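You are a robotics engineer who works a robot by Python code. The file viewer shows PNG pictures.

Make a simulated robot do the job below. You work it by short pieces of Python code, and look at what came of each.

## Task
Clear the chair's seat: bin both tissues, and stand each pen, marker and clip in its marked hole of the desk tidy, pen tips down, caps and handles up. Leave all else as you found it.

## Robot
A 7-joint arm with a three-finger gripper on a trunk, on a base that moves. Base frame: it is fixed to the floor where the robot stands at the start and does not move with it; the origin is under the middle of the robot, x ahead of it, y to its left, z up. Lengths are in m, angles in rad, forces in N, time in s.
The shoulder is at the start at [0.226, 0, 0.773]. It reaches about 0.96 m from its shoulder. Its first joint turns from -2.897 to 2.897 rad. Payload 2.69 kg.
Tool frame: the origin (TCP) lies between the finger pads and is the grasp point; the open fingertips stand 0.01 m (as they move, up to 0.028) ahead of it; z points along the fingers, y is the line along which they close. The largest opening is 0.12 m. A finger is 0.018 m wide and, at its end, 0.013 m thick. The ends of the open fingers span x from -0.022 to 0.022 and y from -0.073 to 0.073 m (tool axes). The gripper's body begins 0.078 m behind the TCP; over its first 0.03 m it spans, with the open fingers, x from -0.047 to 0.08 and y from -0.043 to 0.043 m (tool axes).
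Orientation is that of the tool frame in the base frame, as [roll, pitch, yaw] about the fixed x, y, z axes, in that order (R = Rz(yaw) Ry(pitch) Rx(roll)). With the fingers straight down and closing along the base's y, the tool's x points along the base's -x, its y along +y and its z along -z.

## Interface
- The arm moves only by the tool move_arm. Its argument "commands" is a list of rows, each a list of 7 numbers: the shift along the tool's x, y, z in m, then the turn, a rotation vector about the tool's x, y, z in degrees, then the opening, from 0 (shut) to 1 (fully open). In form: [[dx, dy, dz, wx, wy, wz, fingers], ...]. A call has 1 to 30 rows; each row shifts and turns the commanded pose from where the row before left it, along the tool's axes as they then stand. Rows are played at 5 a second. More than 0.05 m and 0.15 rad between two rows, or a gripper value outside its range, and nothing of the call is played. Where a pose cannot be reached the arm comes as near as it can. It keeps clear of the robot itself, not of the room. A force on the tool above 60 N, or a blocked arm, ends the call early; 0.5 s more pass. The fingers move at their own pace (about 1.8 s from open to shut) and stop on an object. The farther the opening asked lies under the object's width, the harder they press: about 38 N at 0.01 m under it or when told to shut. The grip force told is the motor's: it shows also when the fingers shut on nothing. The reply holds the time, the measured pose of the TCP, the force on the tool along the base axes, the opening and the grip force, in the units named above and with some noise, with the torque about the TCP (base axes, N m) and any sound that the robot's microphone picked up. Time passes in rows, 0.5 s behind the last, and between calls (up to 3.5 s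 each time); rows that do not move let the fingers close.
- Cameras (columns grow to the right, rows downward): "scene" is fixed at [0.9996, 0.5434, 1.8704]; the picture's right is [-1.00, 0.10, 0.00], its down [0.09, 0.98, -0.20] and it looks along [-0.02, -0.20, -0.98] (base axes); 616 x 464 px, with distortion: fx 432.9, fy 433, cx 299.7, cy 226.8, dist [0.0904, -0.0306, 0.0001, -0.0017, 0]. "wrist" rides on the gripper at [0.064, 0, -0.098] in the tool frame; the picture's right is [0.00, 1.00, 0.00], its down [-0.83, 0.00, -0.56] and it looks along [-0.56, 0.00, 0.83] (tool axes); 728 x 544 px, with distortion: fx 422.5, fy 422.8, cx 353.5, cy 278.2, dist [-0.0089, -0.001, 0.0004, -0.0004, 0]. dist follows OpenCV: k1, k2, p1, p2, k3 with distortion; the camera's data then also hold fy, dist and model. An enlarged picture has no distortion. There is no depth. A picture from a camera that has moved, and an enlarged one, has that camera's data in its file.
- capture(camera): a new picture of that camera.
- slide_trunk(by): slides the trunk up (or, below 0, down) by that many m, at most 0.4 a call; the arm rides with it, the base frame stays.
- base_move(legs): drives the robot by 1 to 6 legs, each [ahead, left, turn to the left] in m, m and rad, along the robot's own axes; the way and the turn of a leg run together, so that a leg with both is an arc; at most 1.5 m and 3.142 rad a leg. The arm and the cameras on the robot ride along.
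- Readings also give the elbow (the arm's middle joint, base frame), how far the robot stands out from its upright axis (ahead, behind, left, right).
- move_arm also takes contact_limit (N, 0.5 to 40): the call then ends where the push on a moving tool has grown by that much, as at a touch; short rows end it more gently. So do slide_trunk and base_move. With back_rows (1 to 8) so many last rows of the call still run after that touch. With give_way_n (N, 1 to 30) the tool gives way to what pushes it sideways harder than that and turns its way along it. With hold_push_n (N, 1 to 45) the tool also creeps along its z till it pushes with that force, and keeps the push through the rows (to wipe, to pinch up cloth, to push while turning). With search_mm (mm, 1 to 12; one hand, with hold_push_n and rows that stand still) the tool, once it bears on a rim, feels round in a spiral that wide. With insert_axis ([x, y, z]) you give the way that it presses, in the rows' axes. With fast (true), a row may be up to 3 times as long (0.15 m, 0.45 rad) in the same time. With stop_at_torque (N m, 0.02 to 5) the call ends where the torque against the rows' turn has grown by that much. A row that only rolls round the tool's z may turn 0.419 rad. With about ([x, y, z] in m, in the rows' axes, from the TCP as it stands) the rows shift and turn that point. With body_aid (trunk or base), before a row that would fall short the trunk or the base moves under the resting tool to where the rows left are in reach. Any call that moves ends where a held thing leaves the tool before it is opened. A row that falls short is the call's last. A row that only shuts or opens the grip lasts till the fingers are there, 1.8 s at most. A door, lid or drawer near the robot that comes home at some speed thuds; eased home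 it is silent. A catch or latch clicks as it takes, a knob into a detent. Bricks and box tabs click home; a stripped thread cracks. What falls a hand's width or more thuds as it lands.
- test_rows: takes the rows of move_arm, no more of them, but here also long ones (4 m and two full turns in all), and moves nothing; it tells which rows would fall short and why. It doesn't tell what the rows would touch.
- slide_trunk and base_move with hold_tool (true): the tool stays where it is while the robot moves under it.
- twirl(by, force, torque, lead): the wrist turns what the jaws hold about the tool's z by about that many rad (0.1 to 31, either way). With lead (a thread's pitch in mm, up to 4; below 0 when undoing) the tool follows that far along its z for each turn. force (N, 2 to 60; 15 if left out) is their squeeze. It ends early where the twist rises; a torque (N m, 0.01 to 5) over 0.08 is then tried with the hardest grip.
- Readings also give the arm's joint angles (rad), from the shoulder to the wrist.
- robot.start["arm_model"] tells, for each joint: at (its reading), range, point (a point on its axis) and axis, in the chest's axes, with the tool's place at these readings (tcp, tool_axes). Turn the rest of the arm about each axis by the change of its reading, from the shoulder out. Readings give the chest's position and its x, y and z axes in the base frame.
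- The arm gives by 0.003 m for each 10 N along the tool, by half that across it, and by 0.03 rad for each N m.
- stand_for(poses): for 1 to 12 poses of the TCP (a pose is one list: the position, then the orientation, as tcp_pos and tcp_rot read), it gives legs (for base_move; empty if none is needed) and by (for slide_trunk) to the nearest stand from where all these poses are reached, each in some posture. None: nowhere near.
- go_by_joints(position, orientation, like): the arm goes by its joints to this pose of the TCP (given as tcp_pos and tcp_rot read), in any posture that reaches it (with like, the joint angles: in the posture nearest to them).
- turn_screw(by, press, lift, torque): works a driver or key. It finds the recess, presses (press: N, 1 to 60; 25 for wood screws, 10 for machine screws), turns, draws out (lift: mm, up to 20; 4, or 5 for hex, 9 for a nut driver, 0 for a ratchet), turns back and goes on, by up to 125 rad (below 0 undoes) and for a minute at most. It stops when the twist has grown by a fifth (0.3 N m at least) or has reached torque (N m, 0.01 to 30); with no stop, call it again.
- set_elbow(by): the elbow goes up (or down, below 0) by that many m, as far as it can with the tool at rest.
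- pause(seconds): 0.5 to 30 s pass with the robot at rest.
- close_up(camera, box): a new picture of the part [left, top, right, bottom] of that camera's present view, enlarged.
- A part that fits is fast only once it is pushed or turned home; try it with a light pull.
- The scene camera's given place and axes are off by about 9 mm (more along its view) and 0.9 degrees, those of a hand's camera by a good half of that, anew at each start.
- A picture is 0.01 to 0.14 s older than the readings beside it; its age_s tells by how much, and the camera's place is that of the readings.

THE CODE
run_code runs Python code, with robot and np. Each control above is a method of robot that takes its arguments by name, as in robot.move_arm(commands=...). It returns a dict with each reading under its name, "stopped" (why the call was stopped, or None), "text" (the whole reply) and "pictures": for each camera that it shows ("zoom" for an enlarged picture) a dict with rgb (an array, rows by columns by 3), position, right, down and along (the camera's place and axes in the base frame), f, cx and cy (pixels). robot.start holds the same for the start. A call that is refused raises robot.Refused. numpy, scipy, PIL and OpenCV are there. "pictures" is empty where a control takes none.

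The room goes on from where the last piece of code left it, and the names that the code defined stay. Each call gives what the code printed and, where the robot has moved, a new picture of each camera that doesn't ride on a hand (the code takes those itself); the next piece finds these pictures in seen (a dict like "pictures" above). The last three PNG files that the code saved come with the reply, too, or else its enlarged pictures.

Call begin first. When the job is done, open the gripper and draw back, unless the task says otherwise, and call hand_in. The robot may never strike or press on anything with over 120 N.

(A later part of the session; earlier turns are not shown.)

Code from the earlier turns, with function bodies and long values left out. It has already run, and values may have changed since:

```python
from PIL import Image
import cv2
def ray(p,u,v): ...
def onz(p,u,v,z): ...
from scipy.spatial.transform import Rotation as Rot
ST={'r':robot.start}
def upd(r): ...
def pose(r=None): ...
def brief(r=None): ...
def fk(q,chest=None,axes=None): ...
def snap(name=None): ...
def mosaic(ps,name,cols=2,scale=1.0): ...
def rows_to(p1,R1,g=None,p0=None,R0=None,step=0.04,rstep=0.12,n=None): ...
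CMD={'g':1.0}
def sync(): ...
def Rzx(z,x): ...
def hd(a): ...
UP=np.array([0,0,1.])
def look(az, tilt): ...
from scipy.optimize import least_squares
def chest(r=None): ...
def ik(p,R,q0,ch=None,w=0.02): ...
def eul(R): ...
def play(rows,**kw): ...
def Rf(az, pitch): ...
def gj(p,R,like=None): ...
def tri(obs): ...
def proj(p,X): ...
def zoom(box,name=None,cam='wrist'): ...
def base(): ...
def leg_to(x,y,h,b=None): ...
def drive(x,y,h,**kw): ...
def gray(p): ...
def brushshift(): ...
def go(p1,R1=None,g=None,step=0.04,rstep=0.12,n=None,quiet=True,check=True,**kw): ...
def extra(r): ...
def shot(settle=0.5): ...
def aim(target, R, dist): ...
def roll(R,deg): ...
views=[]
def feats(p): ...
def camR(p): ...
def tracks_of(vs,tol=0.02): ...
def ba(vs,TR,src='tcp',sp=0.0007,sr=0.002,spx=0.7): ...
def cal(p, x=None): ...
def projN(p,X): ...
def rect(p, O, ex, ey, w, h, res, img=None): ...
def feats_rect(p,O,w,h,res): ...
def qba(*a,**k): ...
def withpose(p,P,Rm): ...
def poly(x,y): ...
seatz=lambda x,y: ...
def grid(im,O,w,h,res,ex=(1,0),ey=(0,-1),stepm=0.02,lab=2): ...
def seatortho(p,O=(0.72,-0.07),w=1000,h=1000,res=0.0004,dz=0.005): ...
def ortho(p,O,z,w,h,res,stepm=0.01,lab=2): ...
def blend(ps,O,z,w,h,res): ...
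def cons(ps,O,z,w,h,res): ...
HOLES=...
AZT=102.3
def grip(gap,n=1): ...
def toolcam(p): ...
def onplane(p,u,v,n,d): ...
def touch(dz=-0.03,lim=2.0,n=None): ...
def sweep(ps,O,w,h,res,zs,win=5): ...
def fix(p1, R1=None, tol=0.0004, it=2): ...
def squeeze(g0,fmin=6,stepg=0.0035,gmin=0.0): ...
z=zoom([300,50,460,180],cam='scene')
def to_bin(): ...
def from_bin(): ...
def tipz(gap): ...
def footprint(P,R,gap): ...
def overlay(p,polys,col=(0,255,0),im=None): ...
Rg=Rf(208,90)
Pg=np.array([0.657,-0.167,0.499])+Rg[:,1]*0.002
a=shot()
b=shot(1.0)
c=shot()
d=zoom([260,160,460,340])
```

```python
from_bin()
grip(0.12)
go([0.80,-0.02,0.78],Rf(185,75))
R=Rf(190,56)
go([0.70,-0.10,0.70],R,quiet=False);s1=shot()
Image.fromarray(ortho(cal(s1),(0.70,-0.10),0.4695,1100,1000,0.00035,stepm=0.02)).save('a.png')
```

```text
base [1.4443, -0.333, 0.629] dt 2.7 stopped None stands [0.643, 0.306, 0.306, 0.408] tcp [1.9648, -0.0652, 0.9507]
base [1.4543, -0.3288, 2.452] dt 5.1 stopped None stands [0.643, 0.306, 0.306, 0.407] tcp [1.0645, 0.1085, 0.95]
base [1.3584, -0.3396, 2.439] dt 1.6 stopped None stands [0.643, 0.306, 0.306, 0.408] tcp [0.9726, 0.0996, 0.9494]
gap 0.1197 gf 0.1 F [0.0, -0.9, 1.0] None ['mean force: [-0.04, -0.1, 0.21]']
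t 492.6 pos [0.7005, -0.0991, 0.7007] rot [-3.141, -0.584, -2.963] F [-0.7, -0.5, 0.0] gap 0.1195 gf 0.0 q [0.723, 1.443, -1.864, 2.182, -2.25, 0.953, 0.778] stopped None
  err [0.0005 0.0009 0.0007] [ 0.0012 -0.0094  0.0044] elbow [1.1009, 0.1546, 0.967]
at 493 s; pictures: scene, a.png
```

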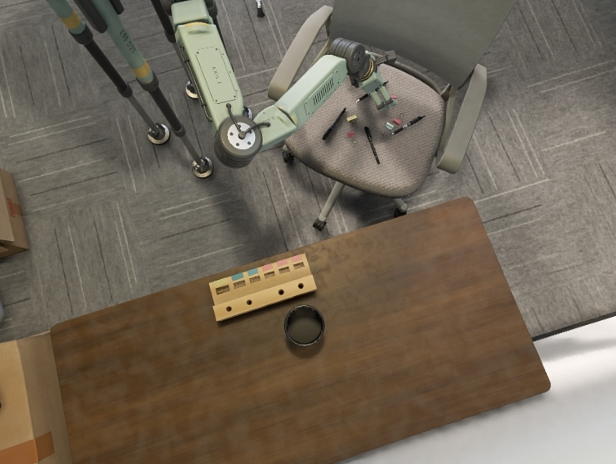

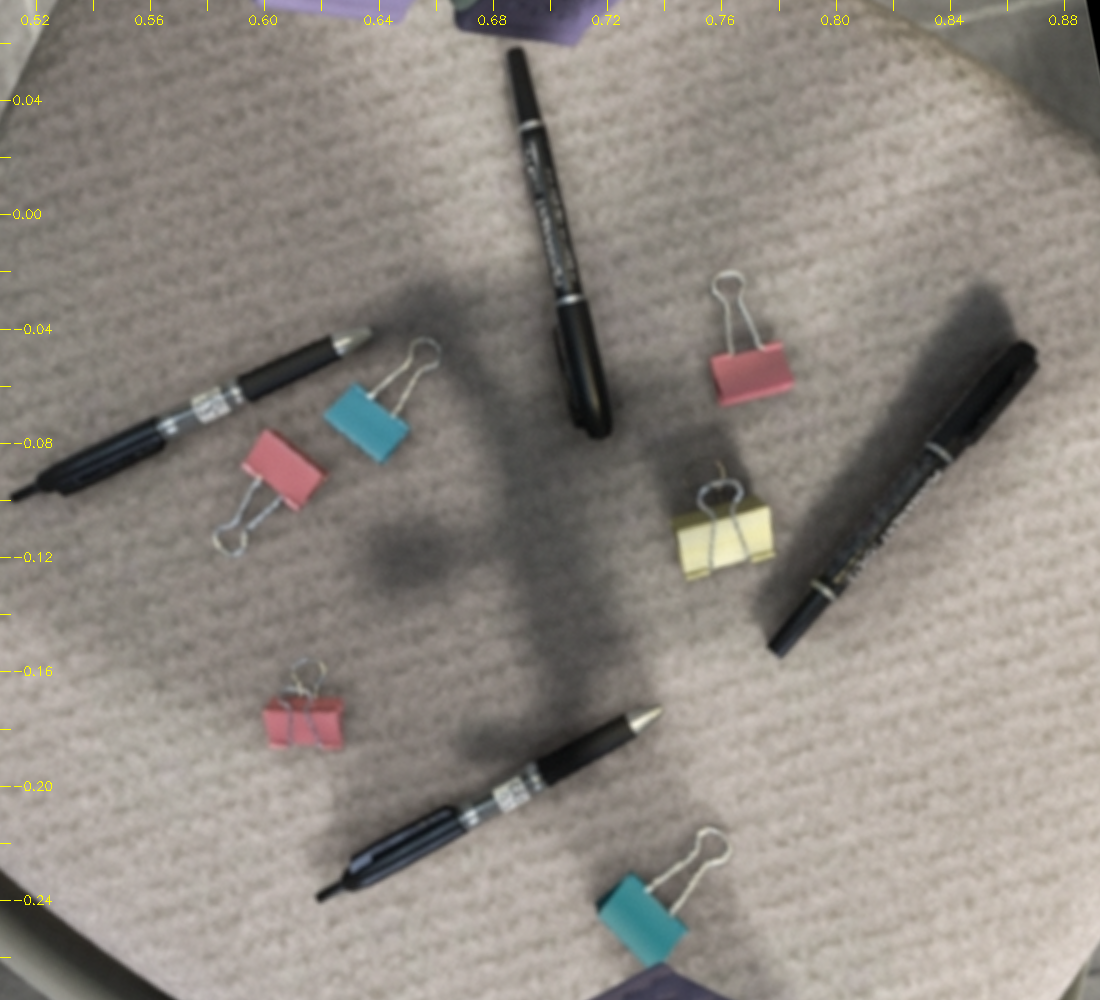

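```python
def tcam(p):
    # camera placed by tool reading + hand-eye
    t=toolcam(p);P,R=p['tcp'],p['R'];t['position']=P+R@t['position']
    for k in('right','down','along'): t[k]=R@t[k]
    return t
def zshot(box):
    p=zoom(box);p['tcp'],p['R']=pose();return p
def zoomat(X,half=100,ref=None):
    ref=ref or dict(views[0]);ref=dict(ref);ref['tcp'],ref['R']=pose()
    u,v=proj(tcam(ref),X);u=np.clip(u,half,728-half);v=np.clip(v,half*.75,544-half*.75)
    return zshot([u-half,v-half*.75,u+half,v+half*.75])
def local(p,C,az,w,h,res,tick=0.005,polys=None):
    # flattened picture about C: up = direction az
    c=tcam(p) if 'tcp' in p else p
    ex=hd(az-90);ey=-hd(az);im=rect(c,C,ex,ey,w,h,res)[0].copy();raw=im.copy()
    n=int(max(w,h)*res/tick/2)+1
    for k in range(-n,n+1):
        u=int(round(w/2+k*tick/res));v=int(round(h/2-k*tick/res));L=12 if k%2==0 else 6
        cv2.line(im,(u,0),(u,L),(255,255,0),1);cv2.line(im,(0,v),(L,v),(255,255,0),1)
        if k%2==0:
            cv2.putText(im,'%d'%round(k*tick*1000),(u-8,25),0,0.4,(255,255,0),1);cv2.putText(im,'%d'%round(k*tick*1000),(14,v+4),0,0.4,(255,255,0),1)
    for v in range(0,h,8): im[v,w//2]=(0,255,255)
    for u in range(0,w,8): im[h//2,u]=(0,255,255)
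    for pl in polys or []:
        d=np.array(pl)-C;uv=np.column_stack([d@ex/res+w/2,d@ey/res+h/2]);cv2.polylines(im,[np.round(uv*16).astype(np.int32)],True,(0,255,0),1,cv2.LINE_AA,4)
    return im,raw
tipB=np.array([0.7392,-0.1735,0.470]);azB=208.5
grip(0.034)
Cg=tipB+hd(azB)*0.055;Rg=Rf(azB,90)
go([Cg[0]+0.02,Cg[1]+0.04,0.62],Rf(azB,90))
go([Cg[0],Cg[1],0.525],Rg,quiet=False,step=0.02)
a=shot()
im,raw=local(a,Cg,azB,500,900,0.00017,polys=footprint(np.r_[Cg[:2],0.494],Rg,0.034))
mosaic([im,a['rgb']],'a.png')
```

```text
gap 0.0341 gf 0.1 F [-0.9, 0.0, -0.9] None ['mean force: [0.0, -0.03, -0.11]']
t 497.8 pos [0.6907, -0.1994, 0.5248] rot [-3.137, 0.005, -2.644] F [0.2, 0.4, -0.6] gap 0.0343 gf 0.1 q [0.096, 1.332, -2.021, 1.574, -1.829, 1.134, 0.391] stopped None
  err [-0.0002  0.0003 -0.0002] [-0.0016 -0.0066  0.0002] elbow [0.9184, 0.0289, 0.9193]
at 498 s; pictures: scene, a.png
```

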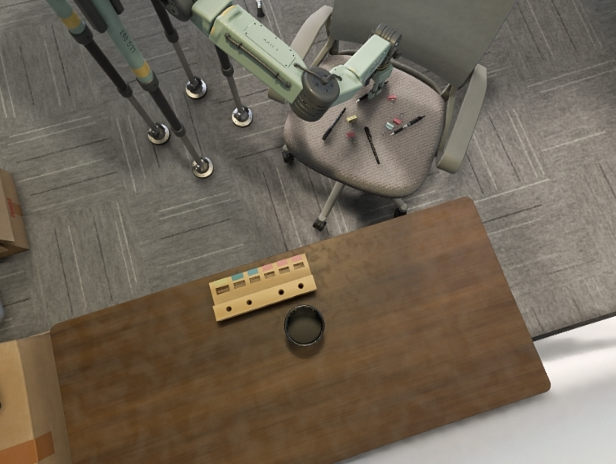

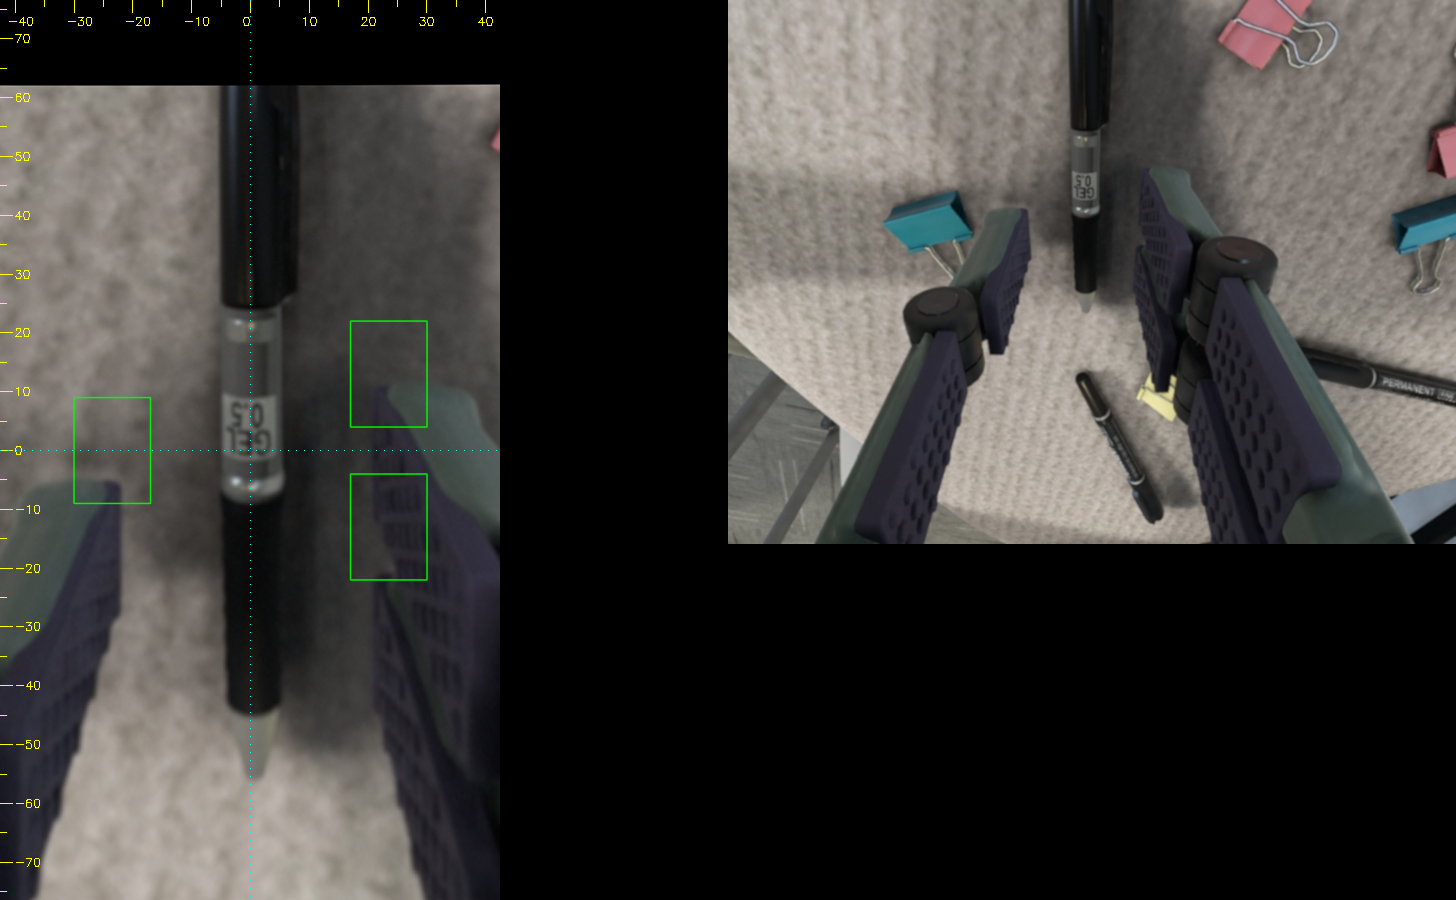

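```python
def rel(d,g=None,**kw): return go(CMD['p']+np.array(d,float),g=g,**kw)
def down_touch(zfast=0.497,zend=0.488,lim=2.0,back=0.0003):
    p,_=pose()
    if p[2]>zfast+0.001: go(CMD['p']+[0,0,zfast-p[2]],step=0.006,contact_limit=3.0,check=False)
    if ST['r']['stopped']: print('early contact');return False
    upd(robot.pause(seconds=0.5));p,_=pose()
    r=upd(robot.move_arm(commands=rows_to(CMD['p']+[0,0,zend-p[2]],CMD['R'],step=0.0007),contact_limit=lim))
    r2=upd(robot.pause(seconds=0.5));sync()
    print('touch' if r['stopped'] else 'no touch',r2['tcp_pos'],extra(r2))
    if back: rel([0,0,back],check=False)
    return True
rel(hd(azB-90)*0.0004)
down_touch()
a=shot()
rel([0,0,0],g=0.016/0.12,n=3);grip(0.005,n=3)
b=shot()
rel([0,0,0.02],step=0.005);rel([0,0,0.06],step=0.015,quiet=False)
c=shot()
def inhand(p,z,C=(0,0),w=360,h=900,res=0.00017):
    t=toolcam(p);im=rect(t,[C[0],C[1],z],[0,1,0],[-1,0,0],w,h,res)[0].copy()
    n=int(max(w,h)*res/0.005/2)+8
    for k in range(-n,n+1):
        u=int(round(w/2+(k*0.005-C[1])/res));v=int(round(h/2-(k*0.005-C[0])/res));L=12 if k%2==0 else 6
        cv2.line(im,(u,0),(u,L),(255,255,0),1);cv2.line(im,(0,v),(L,v),(255,255,0),1)
        if k%2==0: cv2.putText(im,str(k*5),(u-8,25),0,0.4,(255,255,0),1);cv2.putText(im,str(k*5),(14,v+4),0,0.4,(255,255,0),1)
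    u=int(round(w/2-C[1]/res))
    if 0<=u<w: im[::8,u]=(0,255,255)
    return im
zt_=b['tcp'][2]-0.470;print('pen z in tool',zt_)
mosaic([inhand(a,zt_),inhand(b,zt_),inhand(c,zt_)],'a.png',cols=3);Image.fromarray(c['rgb']).save('b.png')
```

```text
touch [0.6921, -0.199, 0.493] ['mean force: [0.48, -0.36, 0.39]']
['mean force: [0.0, -0.03, 0.3]']
gap 0.0114 gf 22.4 F [0.3, -0.2, 1.0] None ['mean force: [-0.12, -0.13, -0.23]']
t 509.7 pos [0.693, -0.1989, 0.5747] rot [-3.138, 0.001, -2.646] F [0.1, -0.3, -1.2] gap 0.0114 gf 21.9 q [0.124, 1.41, -1.974, 1.667, -1.778, 1.19, 0.417] stopped None
  err [0.0009 0.0001 0.0014] [0. 0. 0.] elbow [0.9231, 0.0464, 0.949]
pen z in tool 0.02300000000000002
at 510 s; pictures: scene, a.png, b.png
```

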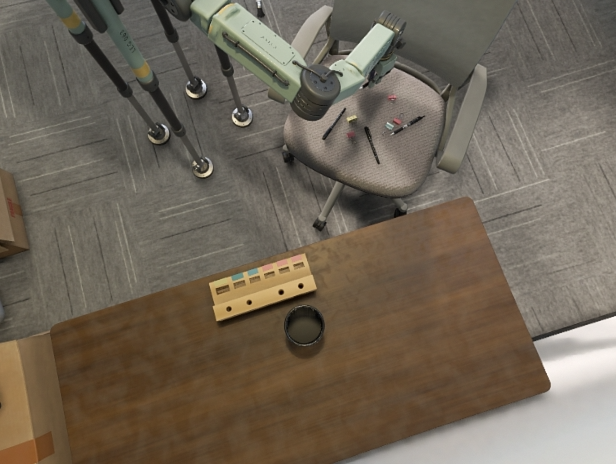

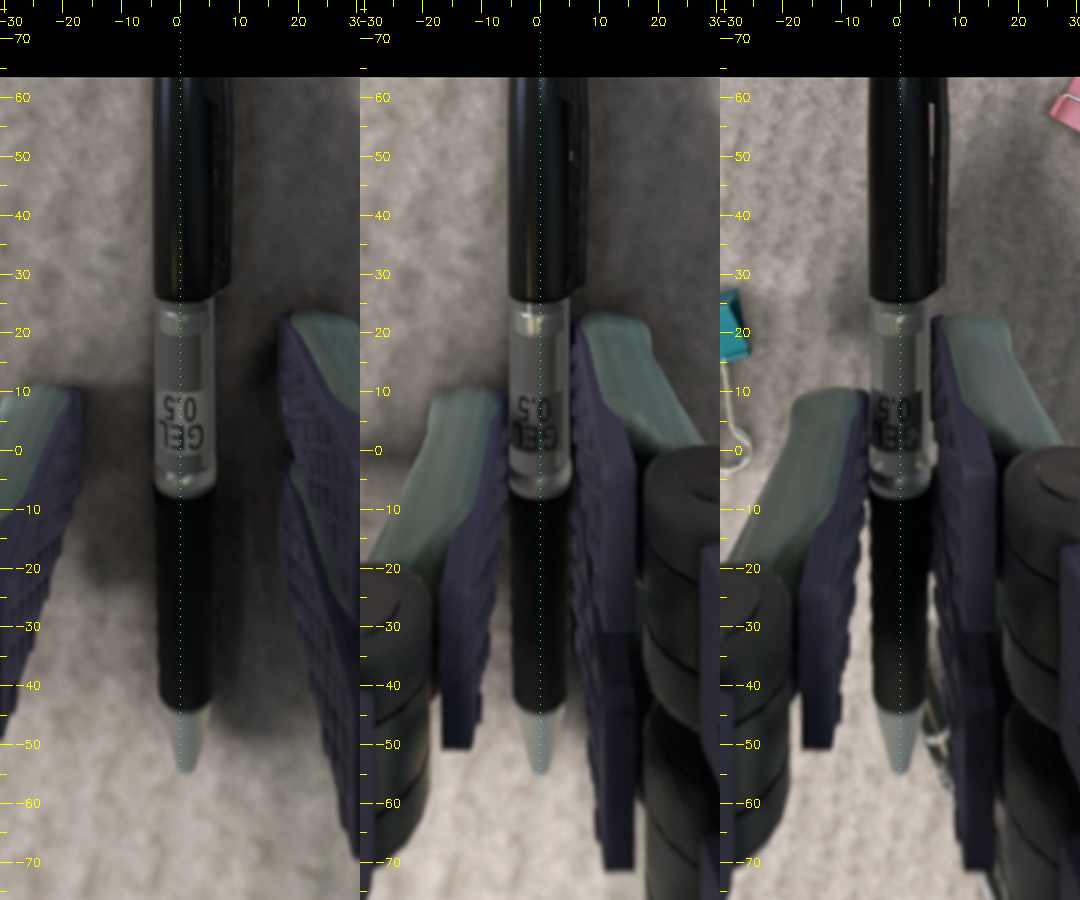

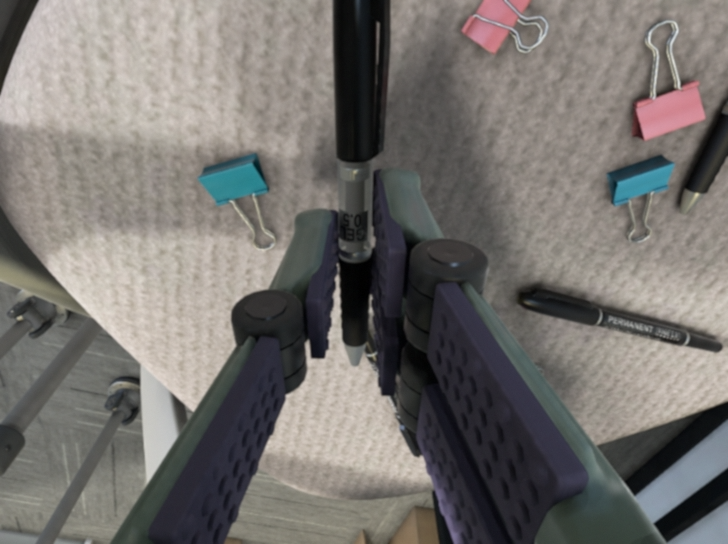

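```python
RI=Rf(AZT,0)
WP=np.array([1.06,0.33,0.97])
def to_tidy(azw=160):
    p,R=pose()
    go([0.76,-0.04,0.72],step=0.035)
    go([0.90,0.13,0.93],step=0.035)
    q,e1,e2=ik(WP,RI,[1.75,1.45,-1.7,2.3,-0.1,-1.1,-1.65]);print(q,e1,e2)
    gj(WP,RI,q)
to_tidy()
tipT=np.array([-0.0545,0,0.023])
H=HOLES['pen1']
go(H+[0,0,0.03]-RI@tipT,RI,quiet=False,step=0.03)
go(H+[0,0,0.008]-RI@tipT,RI,quiet=False,step=0.01)
a=shot();z=zshot([280,290,430,420])
zs1=zoom([265,235,335,310],cam='scene')
mosaic([a,z,zs1],'a.png')
```

```text
[ 1.8738  1.4147 -1.6884  2.4579 -0.1734 -1.2437 -1.6207] 1.4829639311518541e-05 8.164606274114065e-05
code55:8: UserWarning: Gimbal lock detected. Setting third angle to zero since it is not possible to uniquely determine all angles.
  gj(WP,RI,q)
Traceback (most recent call last):
  File "code55", line 9, in <module>
    to_tidy()
    ~~~~~~~^^
  File "code55", line 8, in to_tidy
    gj(WP,RI,q)
    ~~^^^^^^^^^
  File "code12", line 4, in gj
    r=upd(robot.go_by_joints(**kw))
          ~~~~~~~~~~~~~~~~~~^^^^^^
Refused: it found no way there; nothing moved
at 514 s; pictures: scene
```

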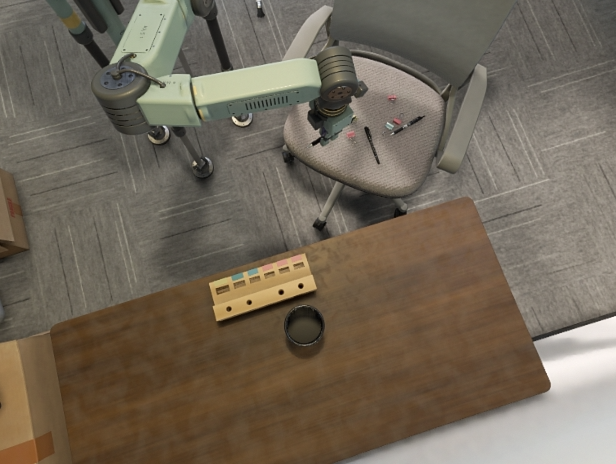

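```python
import warnings;warnings.filterwarnings('ignore')
brief()
def flip2():
    go([1.0,0.24,1.0],Rf(130,56),quiet=False)
    if ST['r']['joint angles'][5]>0:
        p1=np.array([1.0,0.3,1.0]);R1=Rf(120,20)
        q,e1,e2=ik(p1,R1,[1.6,1.5,-1.5,2.2,0.4,-0.8,-1.8]);gj(p1,R1,q)
flip2()
go([1.03,0.36,0.95],RI,quiet=False)
tipT=np.array([-0.0545,0,0.023])
H=HOLES['pen1']
go(H+[0,0,0.03]-RI@tipT,RI,quiet=False,step=0.03)
go(H+[0,0,0.008]-RI@tipT,RI,quiet=False,step=0.01)
a=shot();z=zshot([280,290,430,420])
zs1=zoom([265,235,335,310],cam='scene')
mosaic([a,z,zs1],'a.png')
```

```text
t 514.4 pos [0.901, 0.1283, 0.931] rot [-3.136, -0.002, -2.642] F [0.2, -0.3, -0.7] gap 0.0114 gf 22.1 q [1.199, 1.913, -1.398, 1.976, -1.185, 1.588, -0.391] stopped None
t 517.6 pos [0.9997, 0.2386, 1.0011] rot [3.138, -0.6, 2.272] F [-0.2, 0.5, 0.2] gap 0.0114 gf 21.7 q [1.791, 1.922, -1.211, 2.208, -1.468, 1.169, 0.735] stopped None
  err [-0.0003 -0.0014  0.0011] [0.007  0.002  0.0011] elbow [1.4298, 0.0347, 1.1573]
Traceback (most recent call last):
  File "code56", line 8, in <module>
    flip2()
    ~~~~~^^
  File "code56", line 7, in flip2
    q,e1,e2=ik(p1,R1,[1.6,1.5,-1.5,2.2,0.4,-0.8,-1.8]);gj(p1,R1,q)
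                                                       ~~^^^^^^^^^
  File "code12", line 4, in gj
    r=upd(robot.go_by_joints(**kw))
          ~~~~~~~~~~~~~~~~~~^^^^^^
Refused: it found no way there; nothing moved
at 518 s; pictures: scene
```

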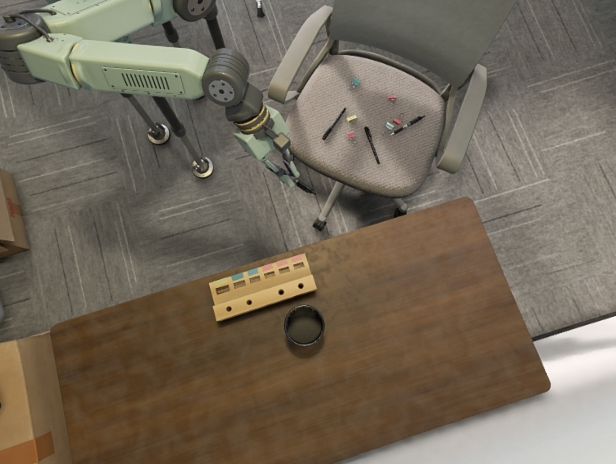

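```python
def jpath(q1,n=None,g=None,**kw):
    # play the tool path of a straight joint move as rows
    q0=np.array(ST['r']['joint angles']);c,A=chest();p0,R0=pose()
    t0,Rt0,_,_=fk(q0,c,A);n=n or int(np.ceil(np.abs(q1-q0).max()/0.09))
    rows=[];pp,Rp=p0,R0
    for i in range(1,n+1):
        t,Rt,_,_=fk(q0+(q1-q0)*i/n,c,A);p=p0+t-t0;R=Rot.from_matrix(Rt@Rt0.T@R0).as_matrix()
        rows+=rows_to(p,R,g,p0=pp,R0=Rp);pp,Rp=p,R
    r=play(rows,**kw);sync();brief();print('  elbow',r['elbow'],extra(r));return r
q=np.array(ST['r']['joint angles']);q1=q.copy();q1[5]=-0.45
print(fk(q1,*chest())[0])
jpath(q1)
```

```text
[0.8751 0.1399 1.3012]
t 522.3 pos [0.8756, 0.1418, 1.3023] rot [-0.526, -1.017, 0.579] F [-0.7, 0.4, 0.0] gap 0.0114 gf 21.7 q [1.466, 1.356, -0.888, 2.204, -1.623, 0.208, 0.567] stopped None
  elbow [1.3617, 0.1183, 0.9617] []
at 522 s; pictures: scene
```

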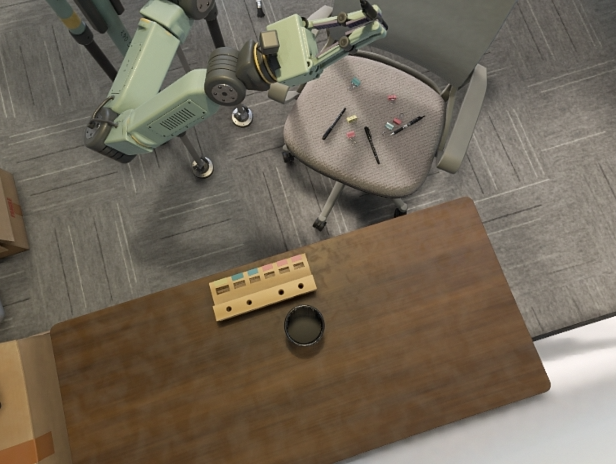

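```python
p,R=pose()
q,e1,e2=ik(p,R,q1);print(q,e1,e2)
try: gj(p,R,q)
except robot.Refused as e: print(e)
```

```text
[ 1.7843  1.9262 -1.2105  2.2034 -1.4553 -0.4463  0.7316] 1.8879340969646807e-06 2.188801178258109e-05
it found no way there; nothing moved
at 522 s; pictures: scene
```

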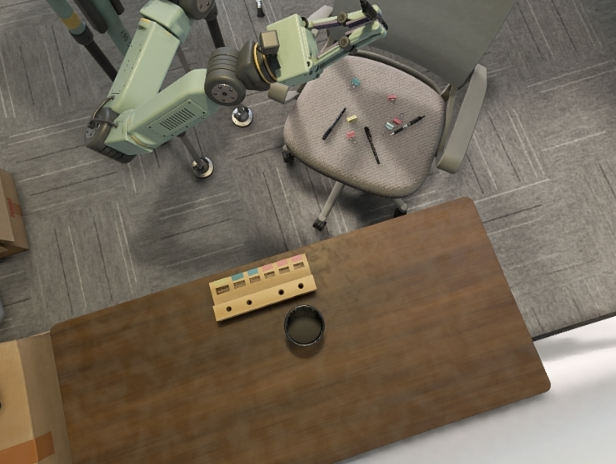

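```python
try: gj(p+[0,0.01,0],R,ST['r']['joint angles'])
except robot.Refused as e: print('same posture:',e)
r=upd(robot.set_elbow(by=0.15));sync();brief();print(r['elbow'],extra(r))
```

```text
same posture: it found no way there; nothing moved
t 523.4 pos [0.8754, 0.142, 1.3041] rot [-0.526, -1.018, 0.578] F [0.9, -0.2, -0.3] gap 0.0114 gf 21.6 q [1.581, 1.489, -1.016, 2.218, -1.571, 0.016, 0.586] stopped None
[1.3993, 0.0993, 1.0204] ['out of reach, approached as far as the arm can: row 1']
at 523 s; pictures: scene
```

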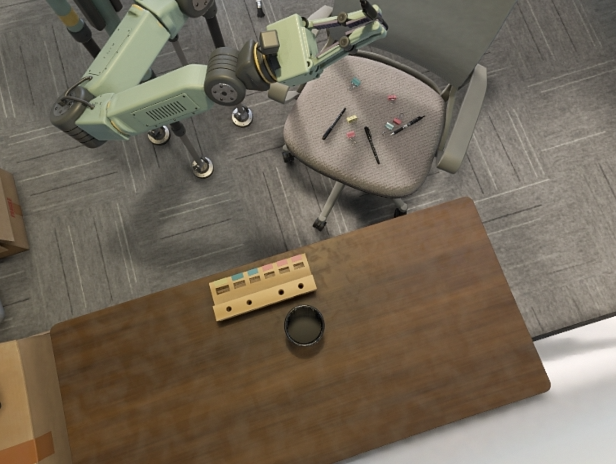

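```python
q=np.array(ST['r']['joint angles']);q1=q.copy();q1[5]=-0.3
jpath(q1,n=3)
q=np.array(ST['r']['joint angles'])
if q[5]<-0.03:
    q2,e1,e2=ik(np.array([1.03,0.36,0.97]),RI,[1.75,1.45,-1.7,2.3,-0.1,-1.1,-1.65]);print(q2)
    c,A=chest();print(np.array([fk(q+(q2-q)*s,c,A)[0] for s in np.linspace(0,1,6)]))
    jpath(q2)
```

```text
t 524.5 pos [0.9179, 0.1195, 1.3605] rot [-0.227, -0.773, 0.422] F [0.1, 0.1, -0.1] gap 0.0114 gf 21.5 q [1.307, 1.162, -0.737, 2.22, -1.398, 0.126, 0.208] stopped None
  elbow [1.3087, 0.1261, 0.9106] []
at 524 s; pictures: scene
```

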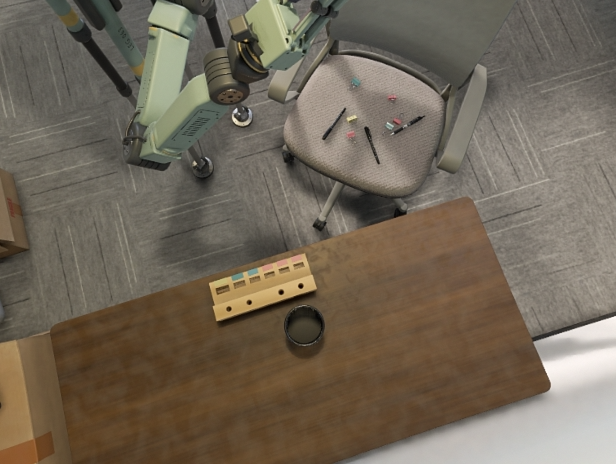

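```python
qa=np.array([1.55,1.45,-1.6,2.15,0,0.45,-1.5]);c,A=chest();q=np.array(ST['r']['joint angles'])
print(np.array([fk(q+(qa-q)*s,c,A)[0] for s in np.linspace(0,1,5)]))
jpath(qa)
q=np.array(ST['r']['joint angles']);print(q)
```

```text
[[0.9177 0.1184 1.36  ]
 [0.8443 0.1128 1.2748]
 [0.8042 0.1033 1.1804]
 [0.7949 0.0956 1.0919]
 [0.8078 0.097  1.0176]]
t 528.7 pos [0.8066, 0.0978, 1.0164] rot [-1.044, -1.394, 1.402] F [0.1, -0.2, -0.2] gap 0.0114 gf 22.0 q [1.368, 0.764, -1.094, 2.149, -1.196, 0.895, -0.527] stopped None
  elbow [1.2829, 0.0513, 0.7754] []
[ 1.368  0.764 -1.094  2.149 -1.196  0.895 -0.527]
at 529 s; pictures: scene
```

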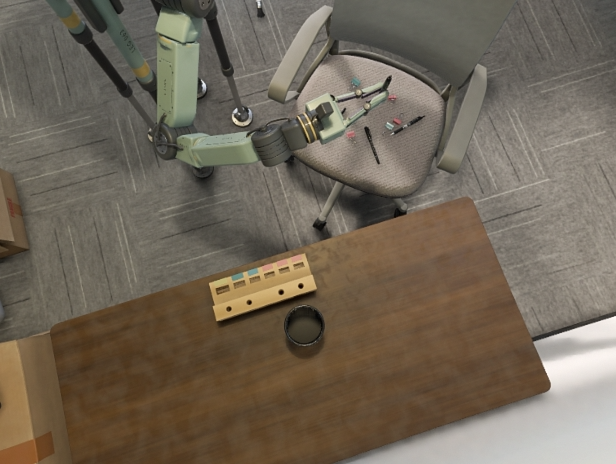

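```python
for i in range(4):
    q=np.array(ST['r']['joint angles'])
    if abs(q[4])<0.1: break
    c,A=chest();p,R=pose()
    # elbow height at which q5 = 0
    s=least_squares(lambda x:np.r_[(fk(x,c,A)[0]-p)*5,Rot.from_matrix(fk(x,c,A)[1]@R.T).as_rotvec(),x[4]],q)
    dz=fk(s.x,c,A)[2][3][2]-fk(q,c,A)[2][3][2];print(s.x,dz)
    r=upd(robot.set_elbow(by=float(dz)));sync();brief();print(r['elbow'],extra(r))
q=np.array(ST['r']['joint angles']);q1=q.copy();q1[5]=-0.6
jpath(q1,n=8)
```

```text
[ 1.546   1.4583 -1.5859  2.148  -0.      0.4529 -1.4886] 0.20782000216214291
t 530.6 pos [0.8065, 0.0981, 1.0169] rot [-1.044, -1.394, 1.4] F [0.5, 0.1, -0.1] gap 0.0114 gf 22.0 q [1.546, 1.468, -1.581, 2.149, 0.016, 0.449, -1.492] stopped None
[1.3784, 0.1083, 0.9857] []
t 534.4 pos [0.8479, 0.3284, 0.9904] rot [-1.685, -1.377, 0.982] F [-0.7, -0.3, 0.7] gap 0.0114 gf 21.4 q [1.55, 1.452, -1.587, 2.152, 0.007, -0.604, -1.503] stopped None
  elbow [1.3841, 0.1037, 0.9852] []
at 534 s; pictures: scene
```

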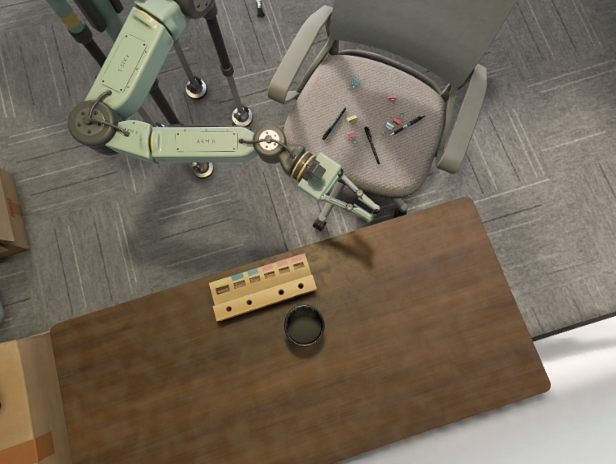

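```python
go([1.0,0.38,0.96],RI,quiet=False)
tipT=np.array([-0.0545,0,0.023])
H=HOLES['pen1']
go(H+[0,0,0.03]-RI@tipT,RI,quiet=False,step=0.03)
go(H+[0,0,0.008]-RI@tipT,RI,quiet=False,step=0.01)
a=shot();z=zshot([280,290,430,420])
zs1=zoom([265,235,335,310],cam='scene')
def circ(H,r=0.0065): return [H+r*hd(t) for t in range(0,360,15)]
mosaic([overlay(tcam(a),[circ(h) for h in HOLES.values()]),overlay(tcam(z),[circ(H)]),zs1],'a.png')
```

```text
t 536.0 pos [0.999, 0.381, 0.9603] rot [-1.036, -1.569, -0.317] F [0.1, 0.1, -1.1] gap 0.0114 gf 22.2 q [1.639, 1.414, -1.686, 2.244, -0.192, -1.267, -1.58] stopped None
  err [-0.001   0.001   0.0003] [0.0006 0.0017 0.0031] elbow [1.4064, 0.0882, 0.9666]
t 537.2 pos [0.9944, 0.4392, 0.8816] rot [-1.211, -1.567, -0.137] F [-0.3, 0.9, -0.3] gap 0.0114 gf 22.6 q [1.581, 1.307, -1.791, 1.993, -0.374, -1.108, -1.473] stopped None
  err [-0.0009 -0.0005  0.0001] [0.0005 0.0038 0.0081] elbow [1.3868, 0.0896, 0.9252]
t 538.2 pos [0.9937, 0.439, 0.8599] rot [-1.563, -1.568, 0.213] F [0.1, -0.3, -0.1] gap 0.0114 gf 22.1 q [1.58, 1.276, -1.82, 1.967, -0.424, -1.096, -1.449] stopped None
  err [-0.0016 -0.0007  0.0004] [-0.0006  0.0027  0.0061] elbow [1.3828, 0.0888, 0.9119]
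at 539 s; pictures: scene, a.png
```

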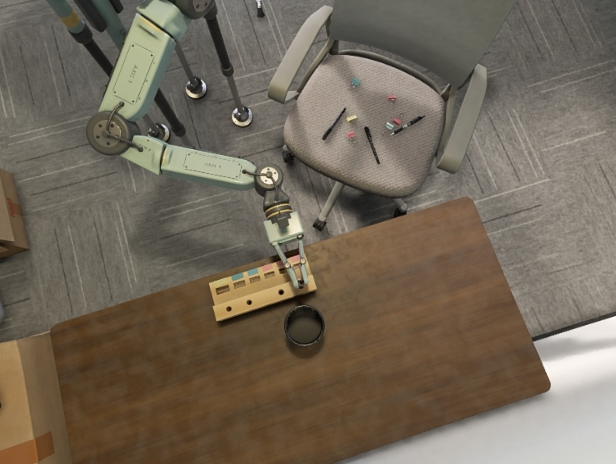

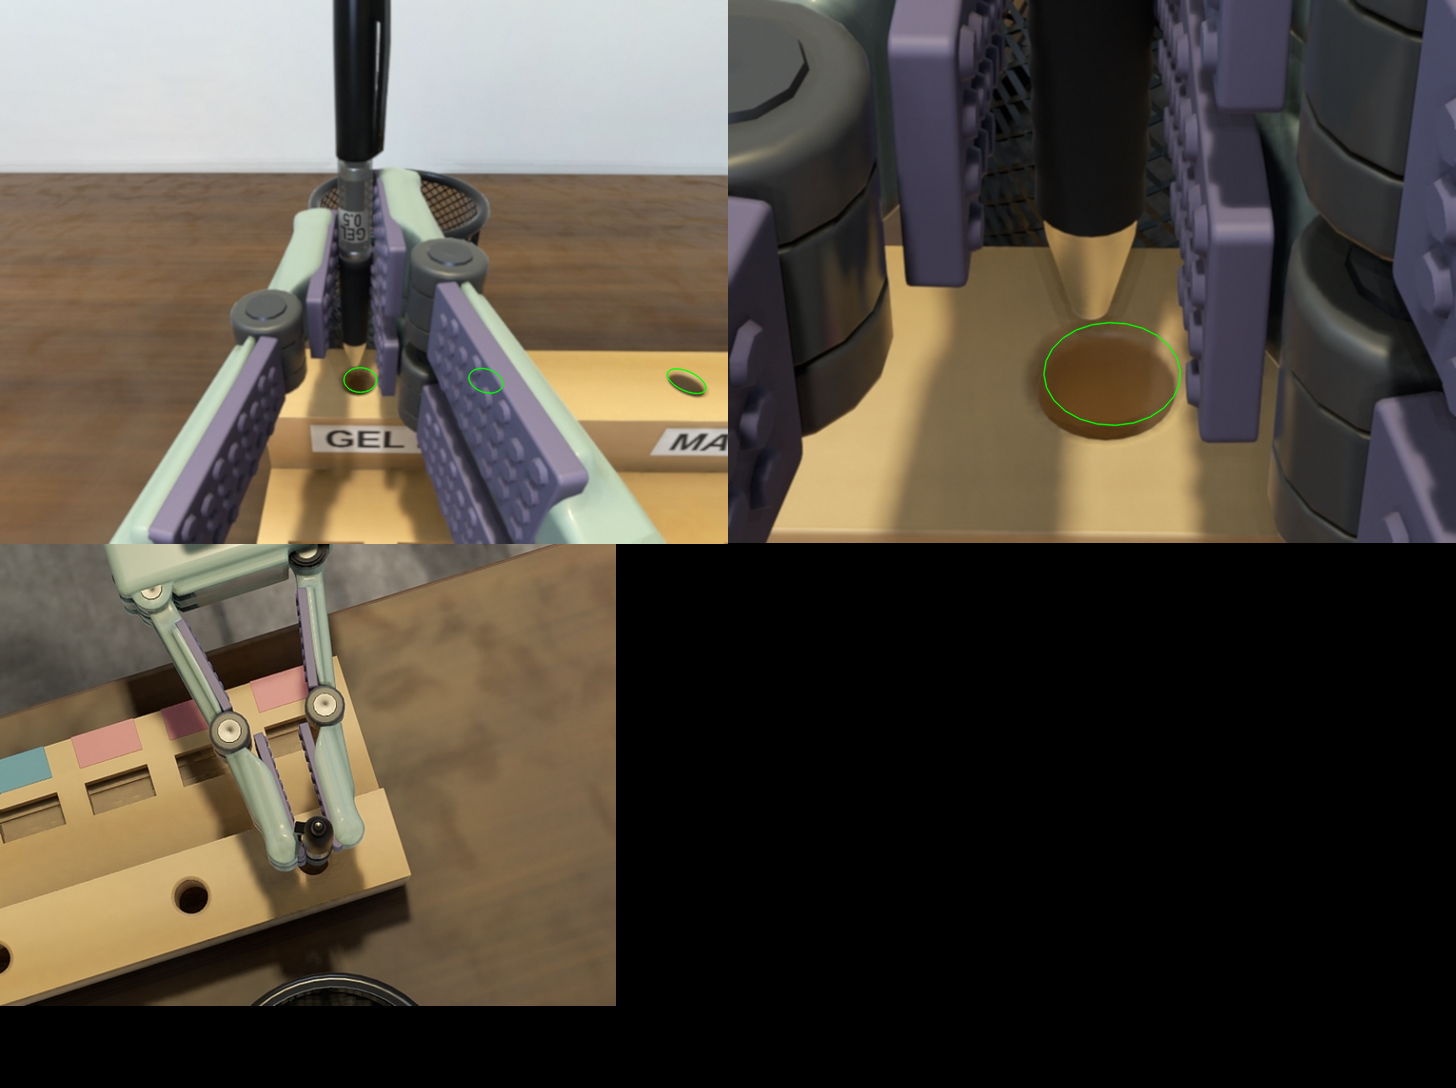

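```python
Hh=onz(tcam(z),378,381,0.797);tp=onplane(toolcam(z),362,319,[0,0,1],0.023);print(Hh,Hh-H,tp)
tipW=z['tcp']+z['R']@tp;d=Hh-tipW;print(d)
rel([d[0],d[1],0]);
rel([0,0,-0.018],step=0.003,contact_limit=2.5,quiet=False)
z=zshot([280,290,430,420])
Image.fromarray(z['rgb']).save('a.png')
```

```text
[0.9901 0.461  0.797 ] [-0.0003 -0.0012  0.    ] [-0.0554 -0.      0.023 ]
[ 0.0017 -0.0005 -0.0073]
t 540.7 pos [0.9948, 0.4398, 0.8417] rot [-1.291, -1.571, -0.059] F [-0.2, -0.2, -0.7] gap 0.0114 gf 22.2 q [1.585, 1.248, -1.848, 1.943, -0.473, -1.084, -1.424] stopped None
  err [-0.0022  0.0006  0.0002] [-0.     -0.0002  0.0061] elbow [1.3814, 0.0835, 0.9039]
at 541 s; pictures: scene, a.png
```

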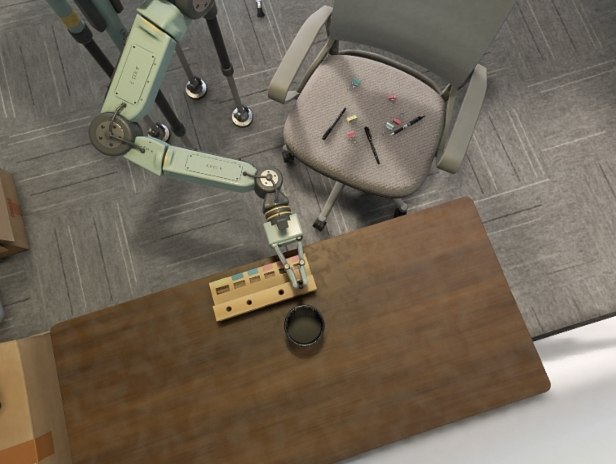

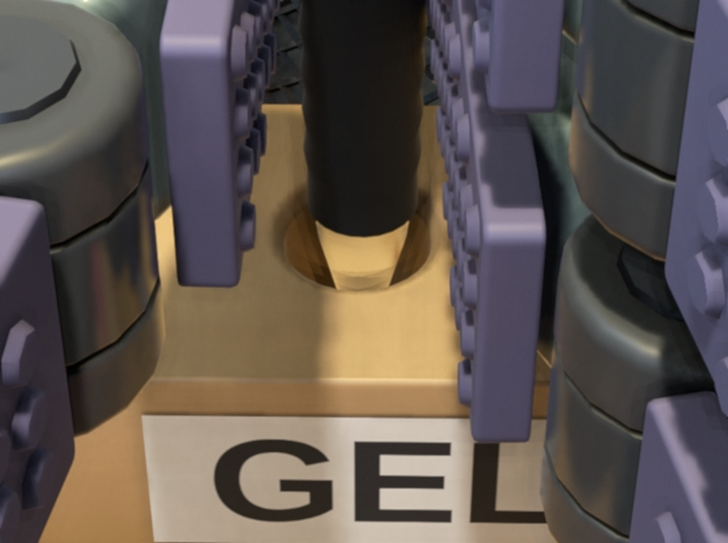

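```python
rel([0,0,-0.0195],step=0.003,contact_limit=2.5,quiet=False)
z=zshot([280,290,430,420]);print(extra(upd(robot.pause(seconds=0.6))))
if not ST['r']['stopped'] and pose()[0][2]<0.826:
    grip(0.024,n=3)
    b=shot(0.8)
    rel(-hd(AZT)*0.05,step=0.01);rel(-hd(AZT)*0.03+UP*0.05)
    c=shot()
    mosaic([z,b,c],'a.png')
else: mosaic([z],'a.png',cols=1)
```

```text
t 542.6 pos [0.9955, 0.4405, 0.823] rot [-1.605, -1.57, 0.254] F [0.1, 0.1, 0.2] gap 0.0114 gf 21.7 q [1.585, 1.22, -1.874, 1.916, -0.517, -1.075, -1.4] stopped None
  err [-0.0015  0.0013  0.001 ] [-0.0002  0.0008  0.0051] elbow [1.3746, 0.0802, 0.8929]
['mean force: [0.41, 0.01, -0.23]']
gap 0.0246 gf 0.1 F [0.4, -0.5, -0.6] None ['mean force: [-0.13, -0.11, 0.03]']
at 548 s; pictures: scene, a.png
```

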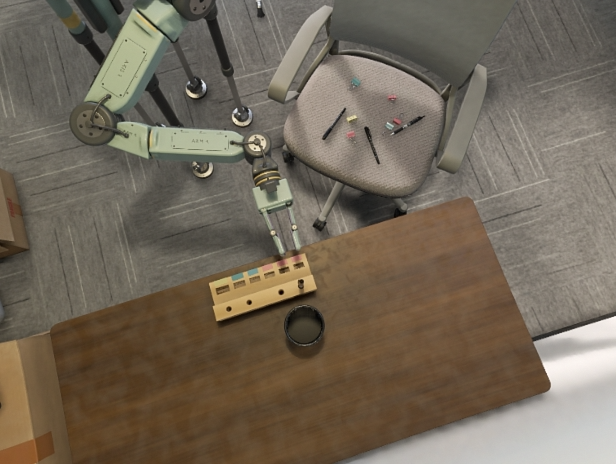

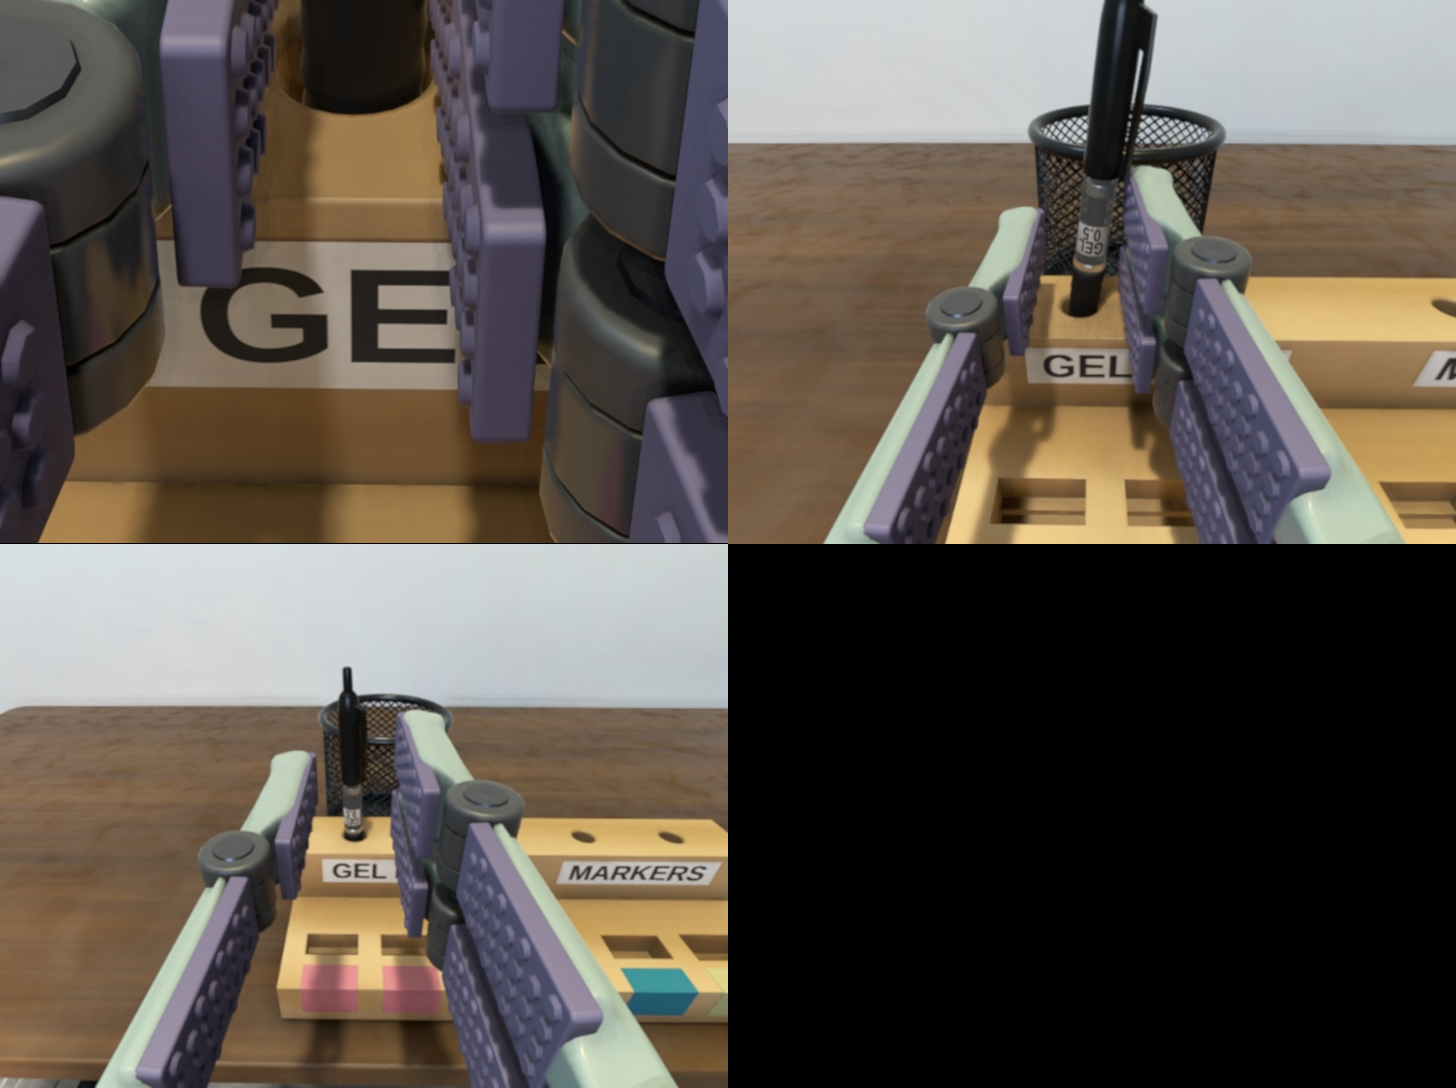

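```python
def azof(R): return np.degrees(np.arctan2(R[1,0],R[0,0]))
def spin_move(P,az1,pitch=90,step=0.035):
    # tool down; yaw goes from the present az to az1 (not wrapped) while moving to P
    az0=azof(CMD['R']);p0=CMD['p'].copy();P=np.array(P,float)
    az0=CMD.get('az',az0)+((az0-CMD.get('az',az0)+180)%360-180)
    k=max(1,int(np.ceil(abs(az1-az0)/100)))
    for i in range(1,k+1): go(p0+(P-p0)*i/k,Rf(az0+(az1-az0)*i/k,pitch),step=step,rstep=0.13)
    CMD['az']=az1
def q7for(P,az,R=None):
    c,A=chest();best=[]
    for q7 in(-2.5,-1.2,0,1.2,2.5):
        q,e1,e2=ik(np.array(P),Rf(az,90) if R is None else R,[0.3,1.4,-1.95,1.5,1.35,-1.15,q7])
        if e1<0.001 and e2<0.005 and q[5]<0: best.append((np.linalg.norm(q[:6]-[0.3,1.4,-1.95,1.5,1.35,-1.15]),q))
    return min(best,key=lambda t:t[0])[1]
W1=np.array([0.92,0.16,0.93])
def to_seat(P,az):
    # from the tidy to hover at P (tool down, yaw az), in wrist posture 2
    go([1.0,0.30,0.95],Rf(110,20))
    go(W1,Rf(135,85));go(W1,Rf(135,90));CMD['az']=135
    q=q7for(P,az);q7=ST['r']['joint angles'][6]
    want=135-np.degrees(q[6]-q7)+5
    az1=az+360*round((want-az)/360);print('q',q,'az',az1)
    spin_move([0.78,-0.02,0.74],az1)
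    go(P,step=0.03);brief();print(ST['r']['elbow'])
def to_tidy():
    p,R=pose();az=azof(R);CMD['az']=az
    go([0.76,-0.04,0.72],Rf(az,90),step=0.035)
    q7=ST['r']['joint angles'][6];want=az+np.degrees(q7+2.2)
    az1=135+360*round((want-135)/360)
    spin_move(W1,az1)
    go([1.0,0.30,0.97],Rf(110,20));brief();print(ST['r']['elbow'])
tipA=np.array([0.6377,-0.0409,0.470]);azA=204.7
Cg=tipA+hd(azA)*0.069;Rg=Rf(azA,90)
print(q7for(np.r_[Cg[:2],0.493],azA),q7for(np.r_[Cg[:2],0.6],azA),q7for([0.78,-0.02,0.74],azA))
```

```text
[-0.0589  1.2069 -1.8374  0.8235  1.4672 -1.134   2.9636] [ 0.0634  1.1008 -1.3529  1.1019  1.0584 -1.5382  3.002 ] [ 0.6948  1.6677 -1.7544  2.0161  1.58   -1.3637 -2.9626]
at 548 s; pictures: none, as the robot has not moved
```

```python
def to_seat1(P,az):
    go([1.0,0.30,0.97],Rf(110,20))
    p1=np.array([0.9,0.15,0.93]);R1=Rf(160,75)
    q,e1,e2=ik(p1,R1,[1.3,1.7,-1.4,2.0,-1.5,1.4,0.5]);gj(p1,R1,q)
    go([0.74,-0.02,0.72],Rf(az,90));go(P,step=0.03);brief();print(ST['r']['elbow'])
grip(0.02)
to_seat1([Cg[0],Cg[1],0.525],azA)
a=shot()
Pg=Cg+hd(azA-90)*0.002
im,raw=local(a,Cg,azA,500,900,0.00017,polys=footprint(np.r_[Pg[:2],0.494],Rg,0.02))
mosaic([im,a['rgb']],'a.png')
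```

```text
gap 0.0203 gf 0.2 F [-0.4, -0.4, 0.4] None ['mean force: [-0.1, -0.17, 0.16]']
t 554.4 pos [0.8986, 0.1507, 0.9307] rot [3.14, -0.262, 2.793] F [0.7, -0.4, -0.4] gap 0.0203 gf 0.0 q [1.34, 1.756, -1.3, 2.108, -1.388, 1.468, 0.459] stopped None
  elbow [1.3151, 0.1372, 1.1014] err [-0.0014  0.0007  0.0007]
t 558.8 pos [0.5757, -0.0693, 0.5241] rot [3.14, 0.003, -2.714] F [0.0, 0.3, -0.1] gap 0.0203 gf 0.1 q [-0.009, 1.255, -1.829, 0.939, -1.688, 1.185, -0.117] stopped None
[0.9022, -0.0028, 0.8996]
at 559 s; pictures: scene, a.png
```

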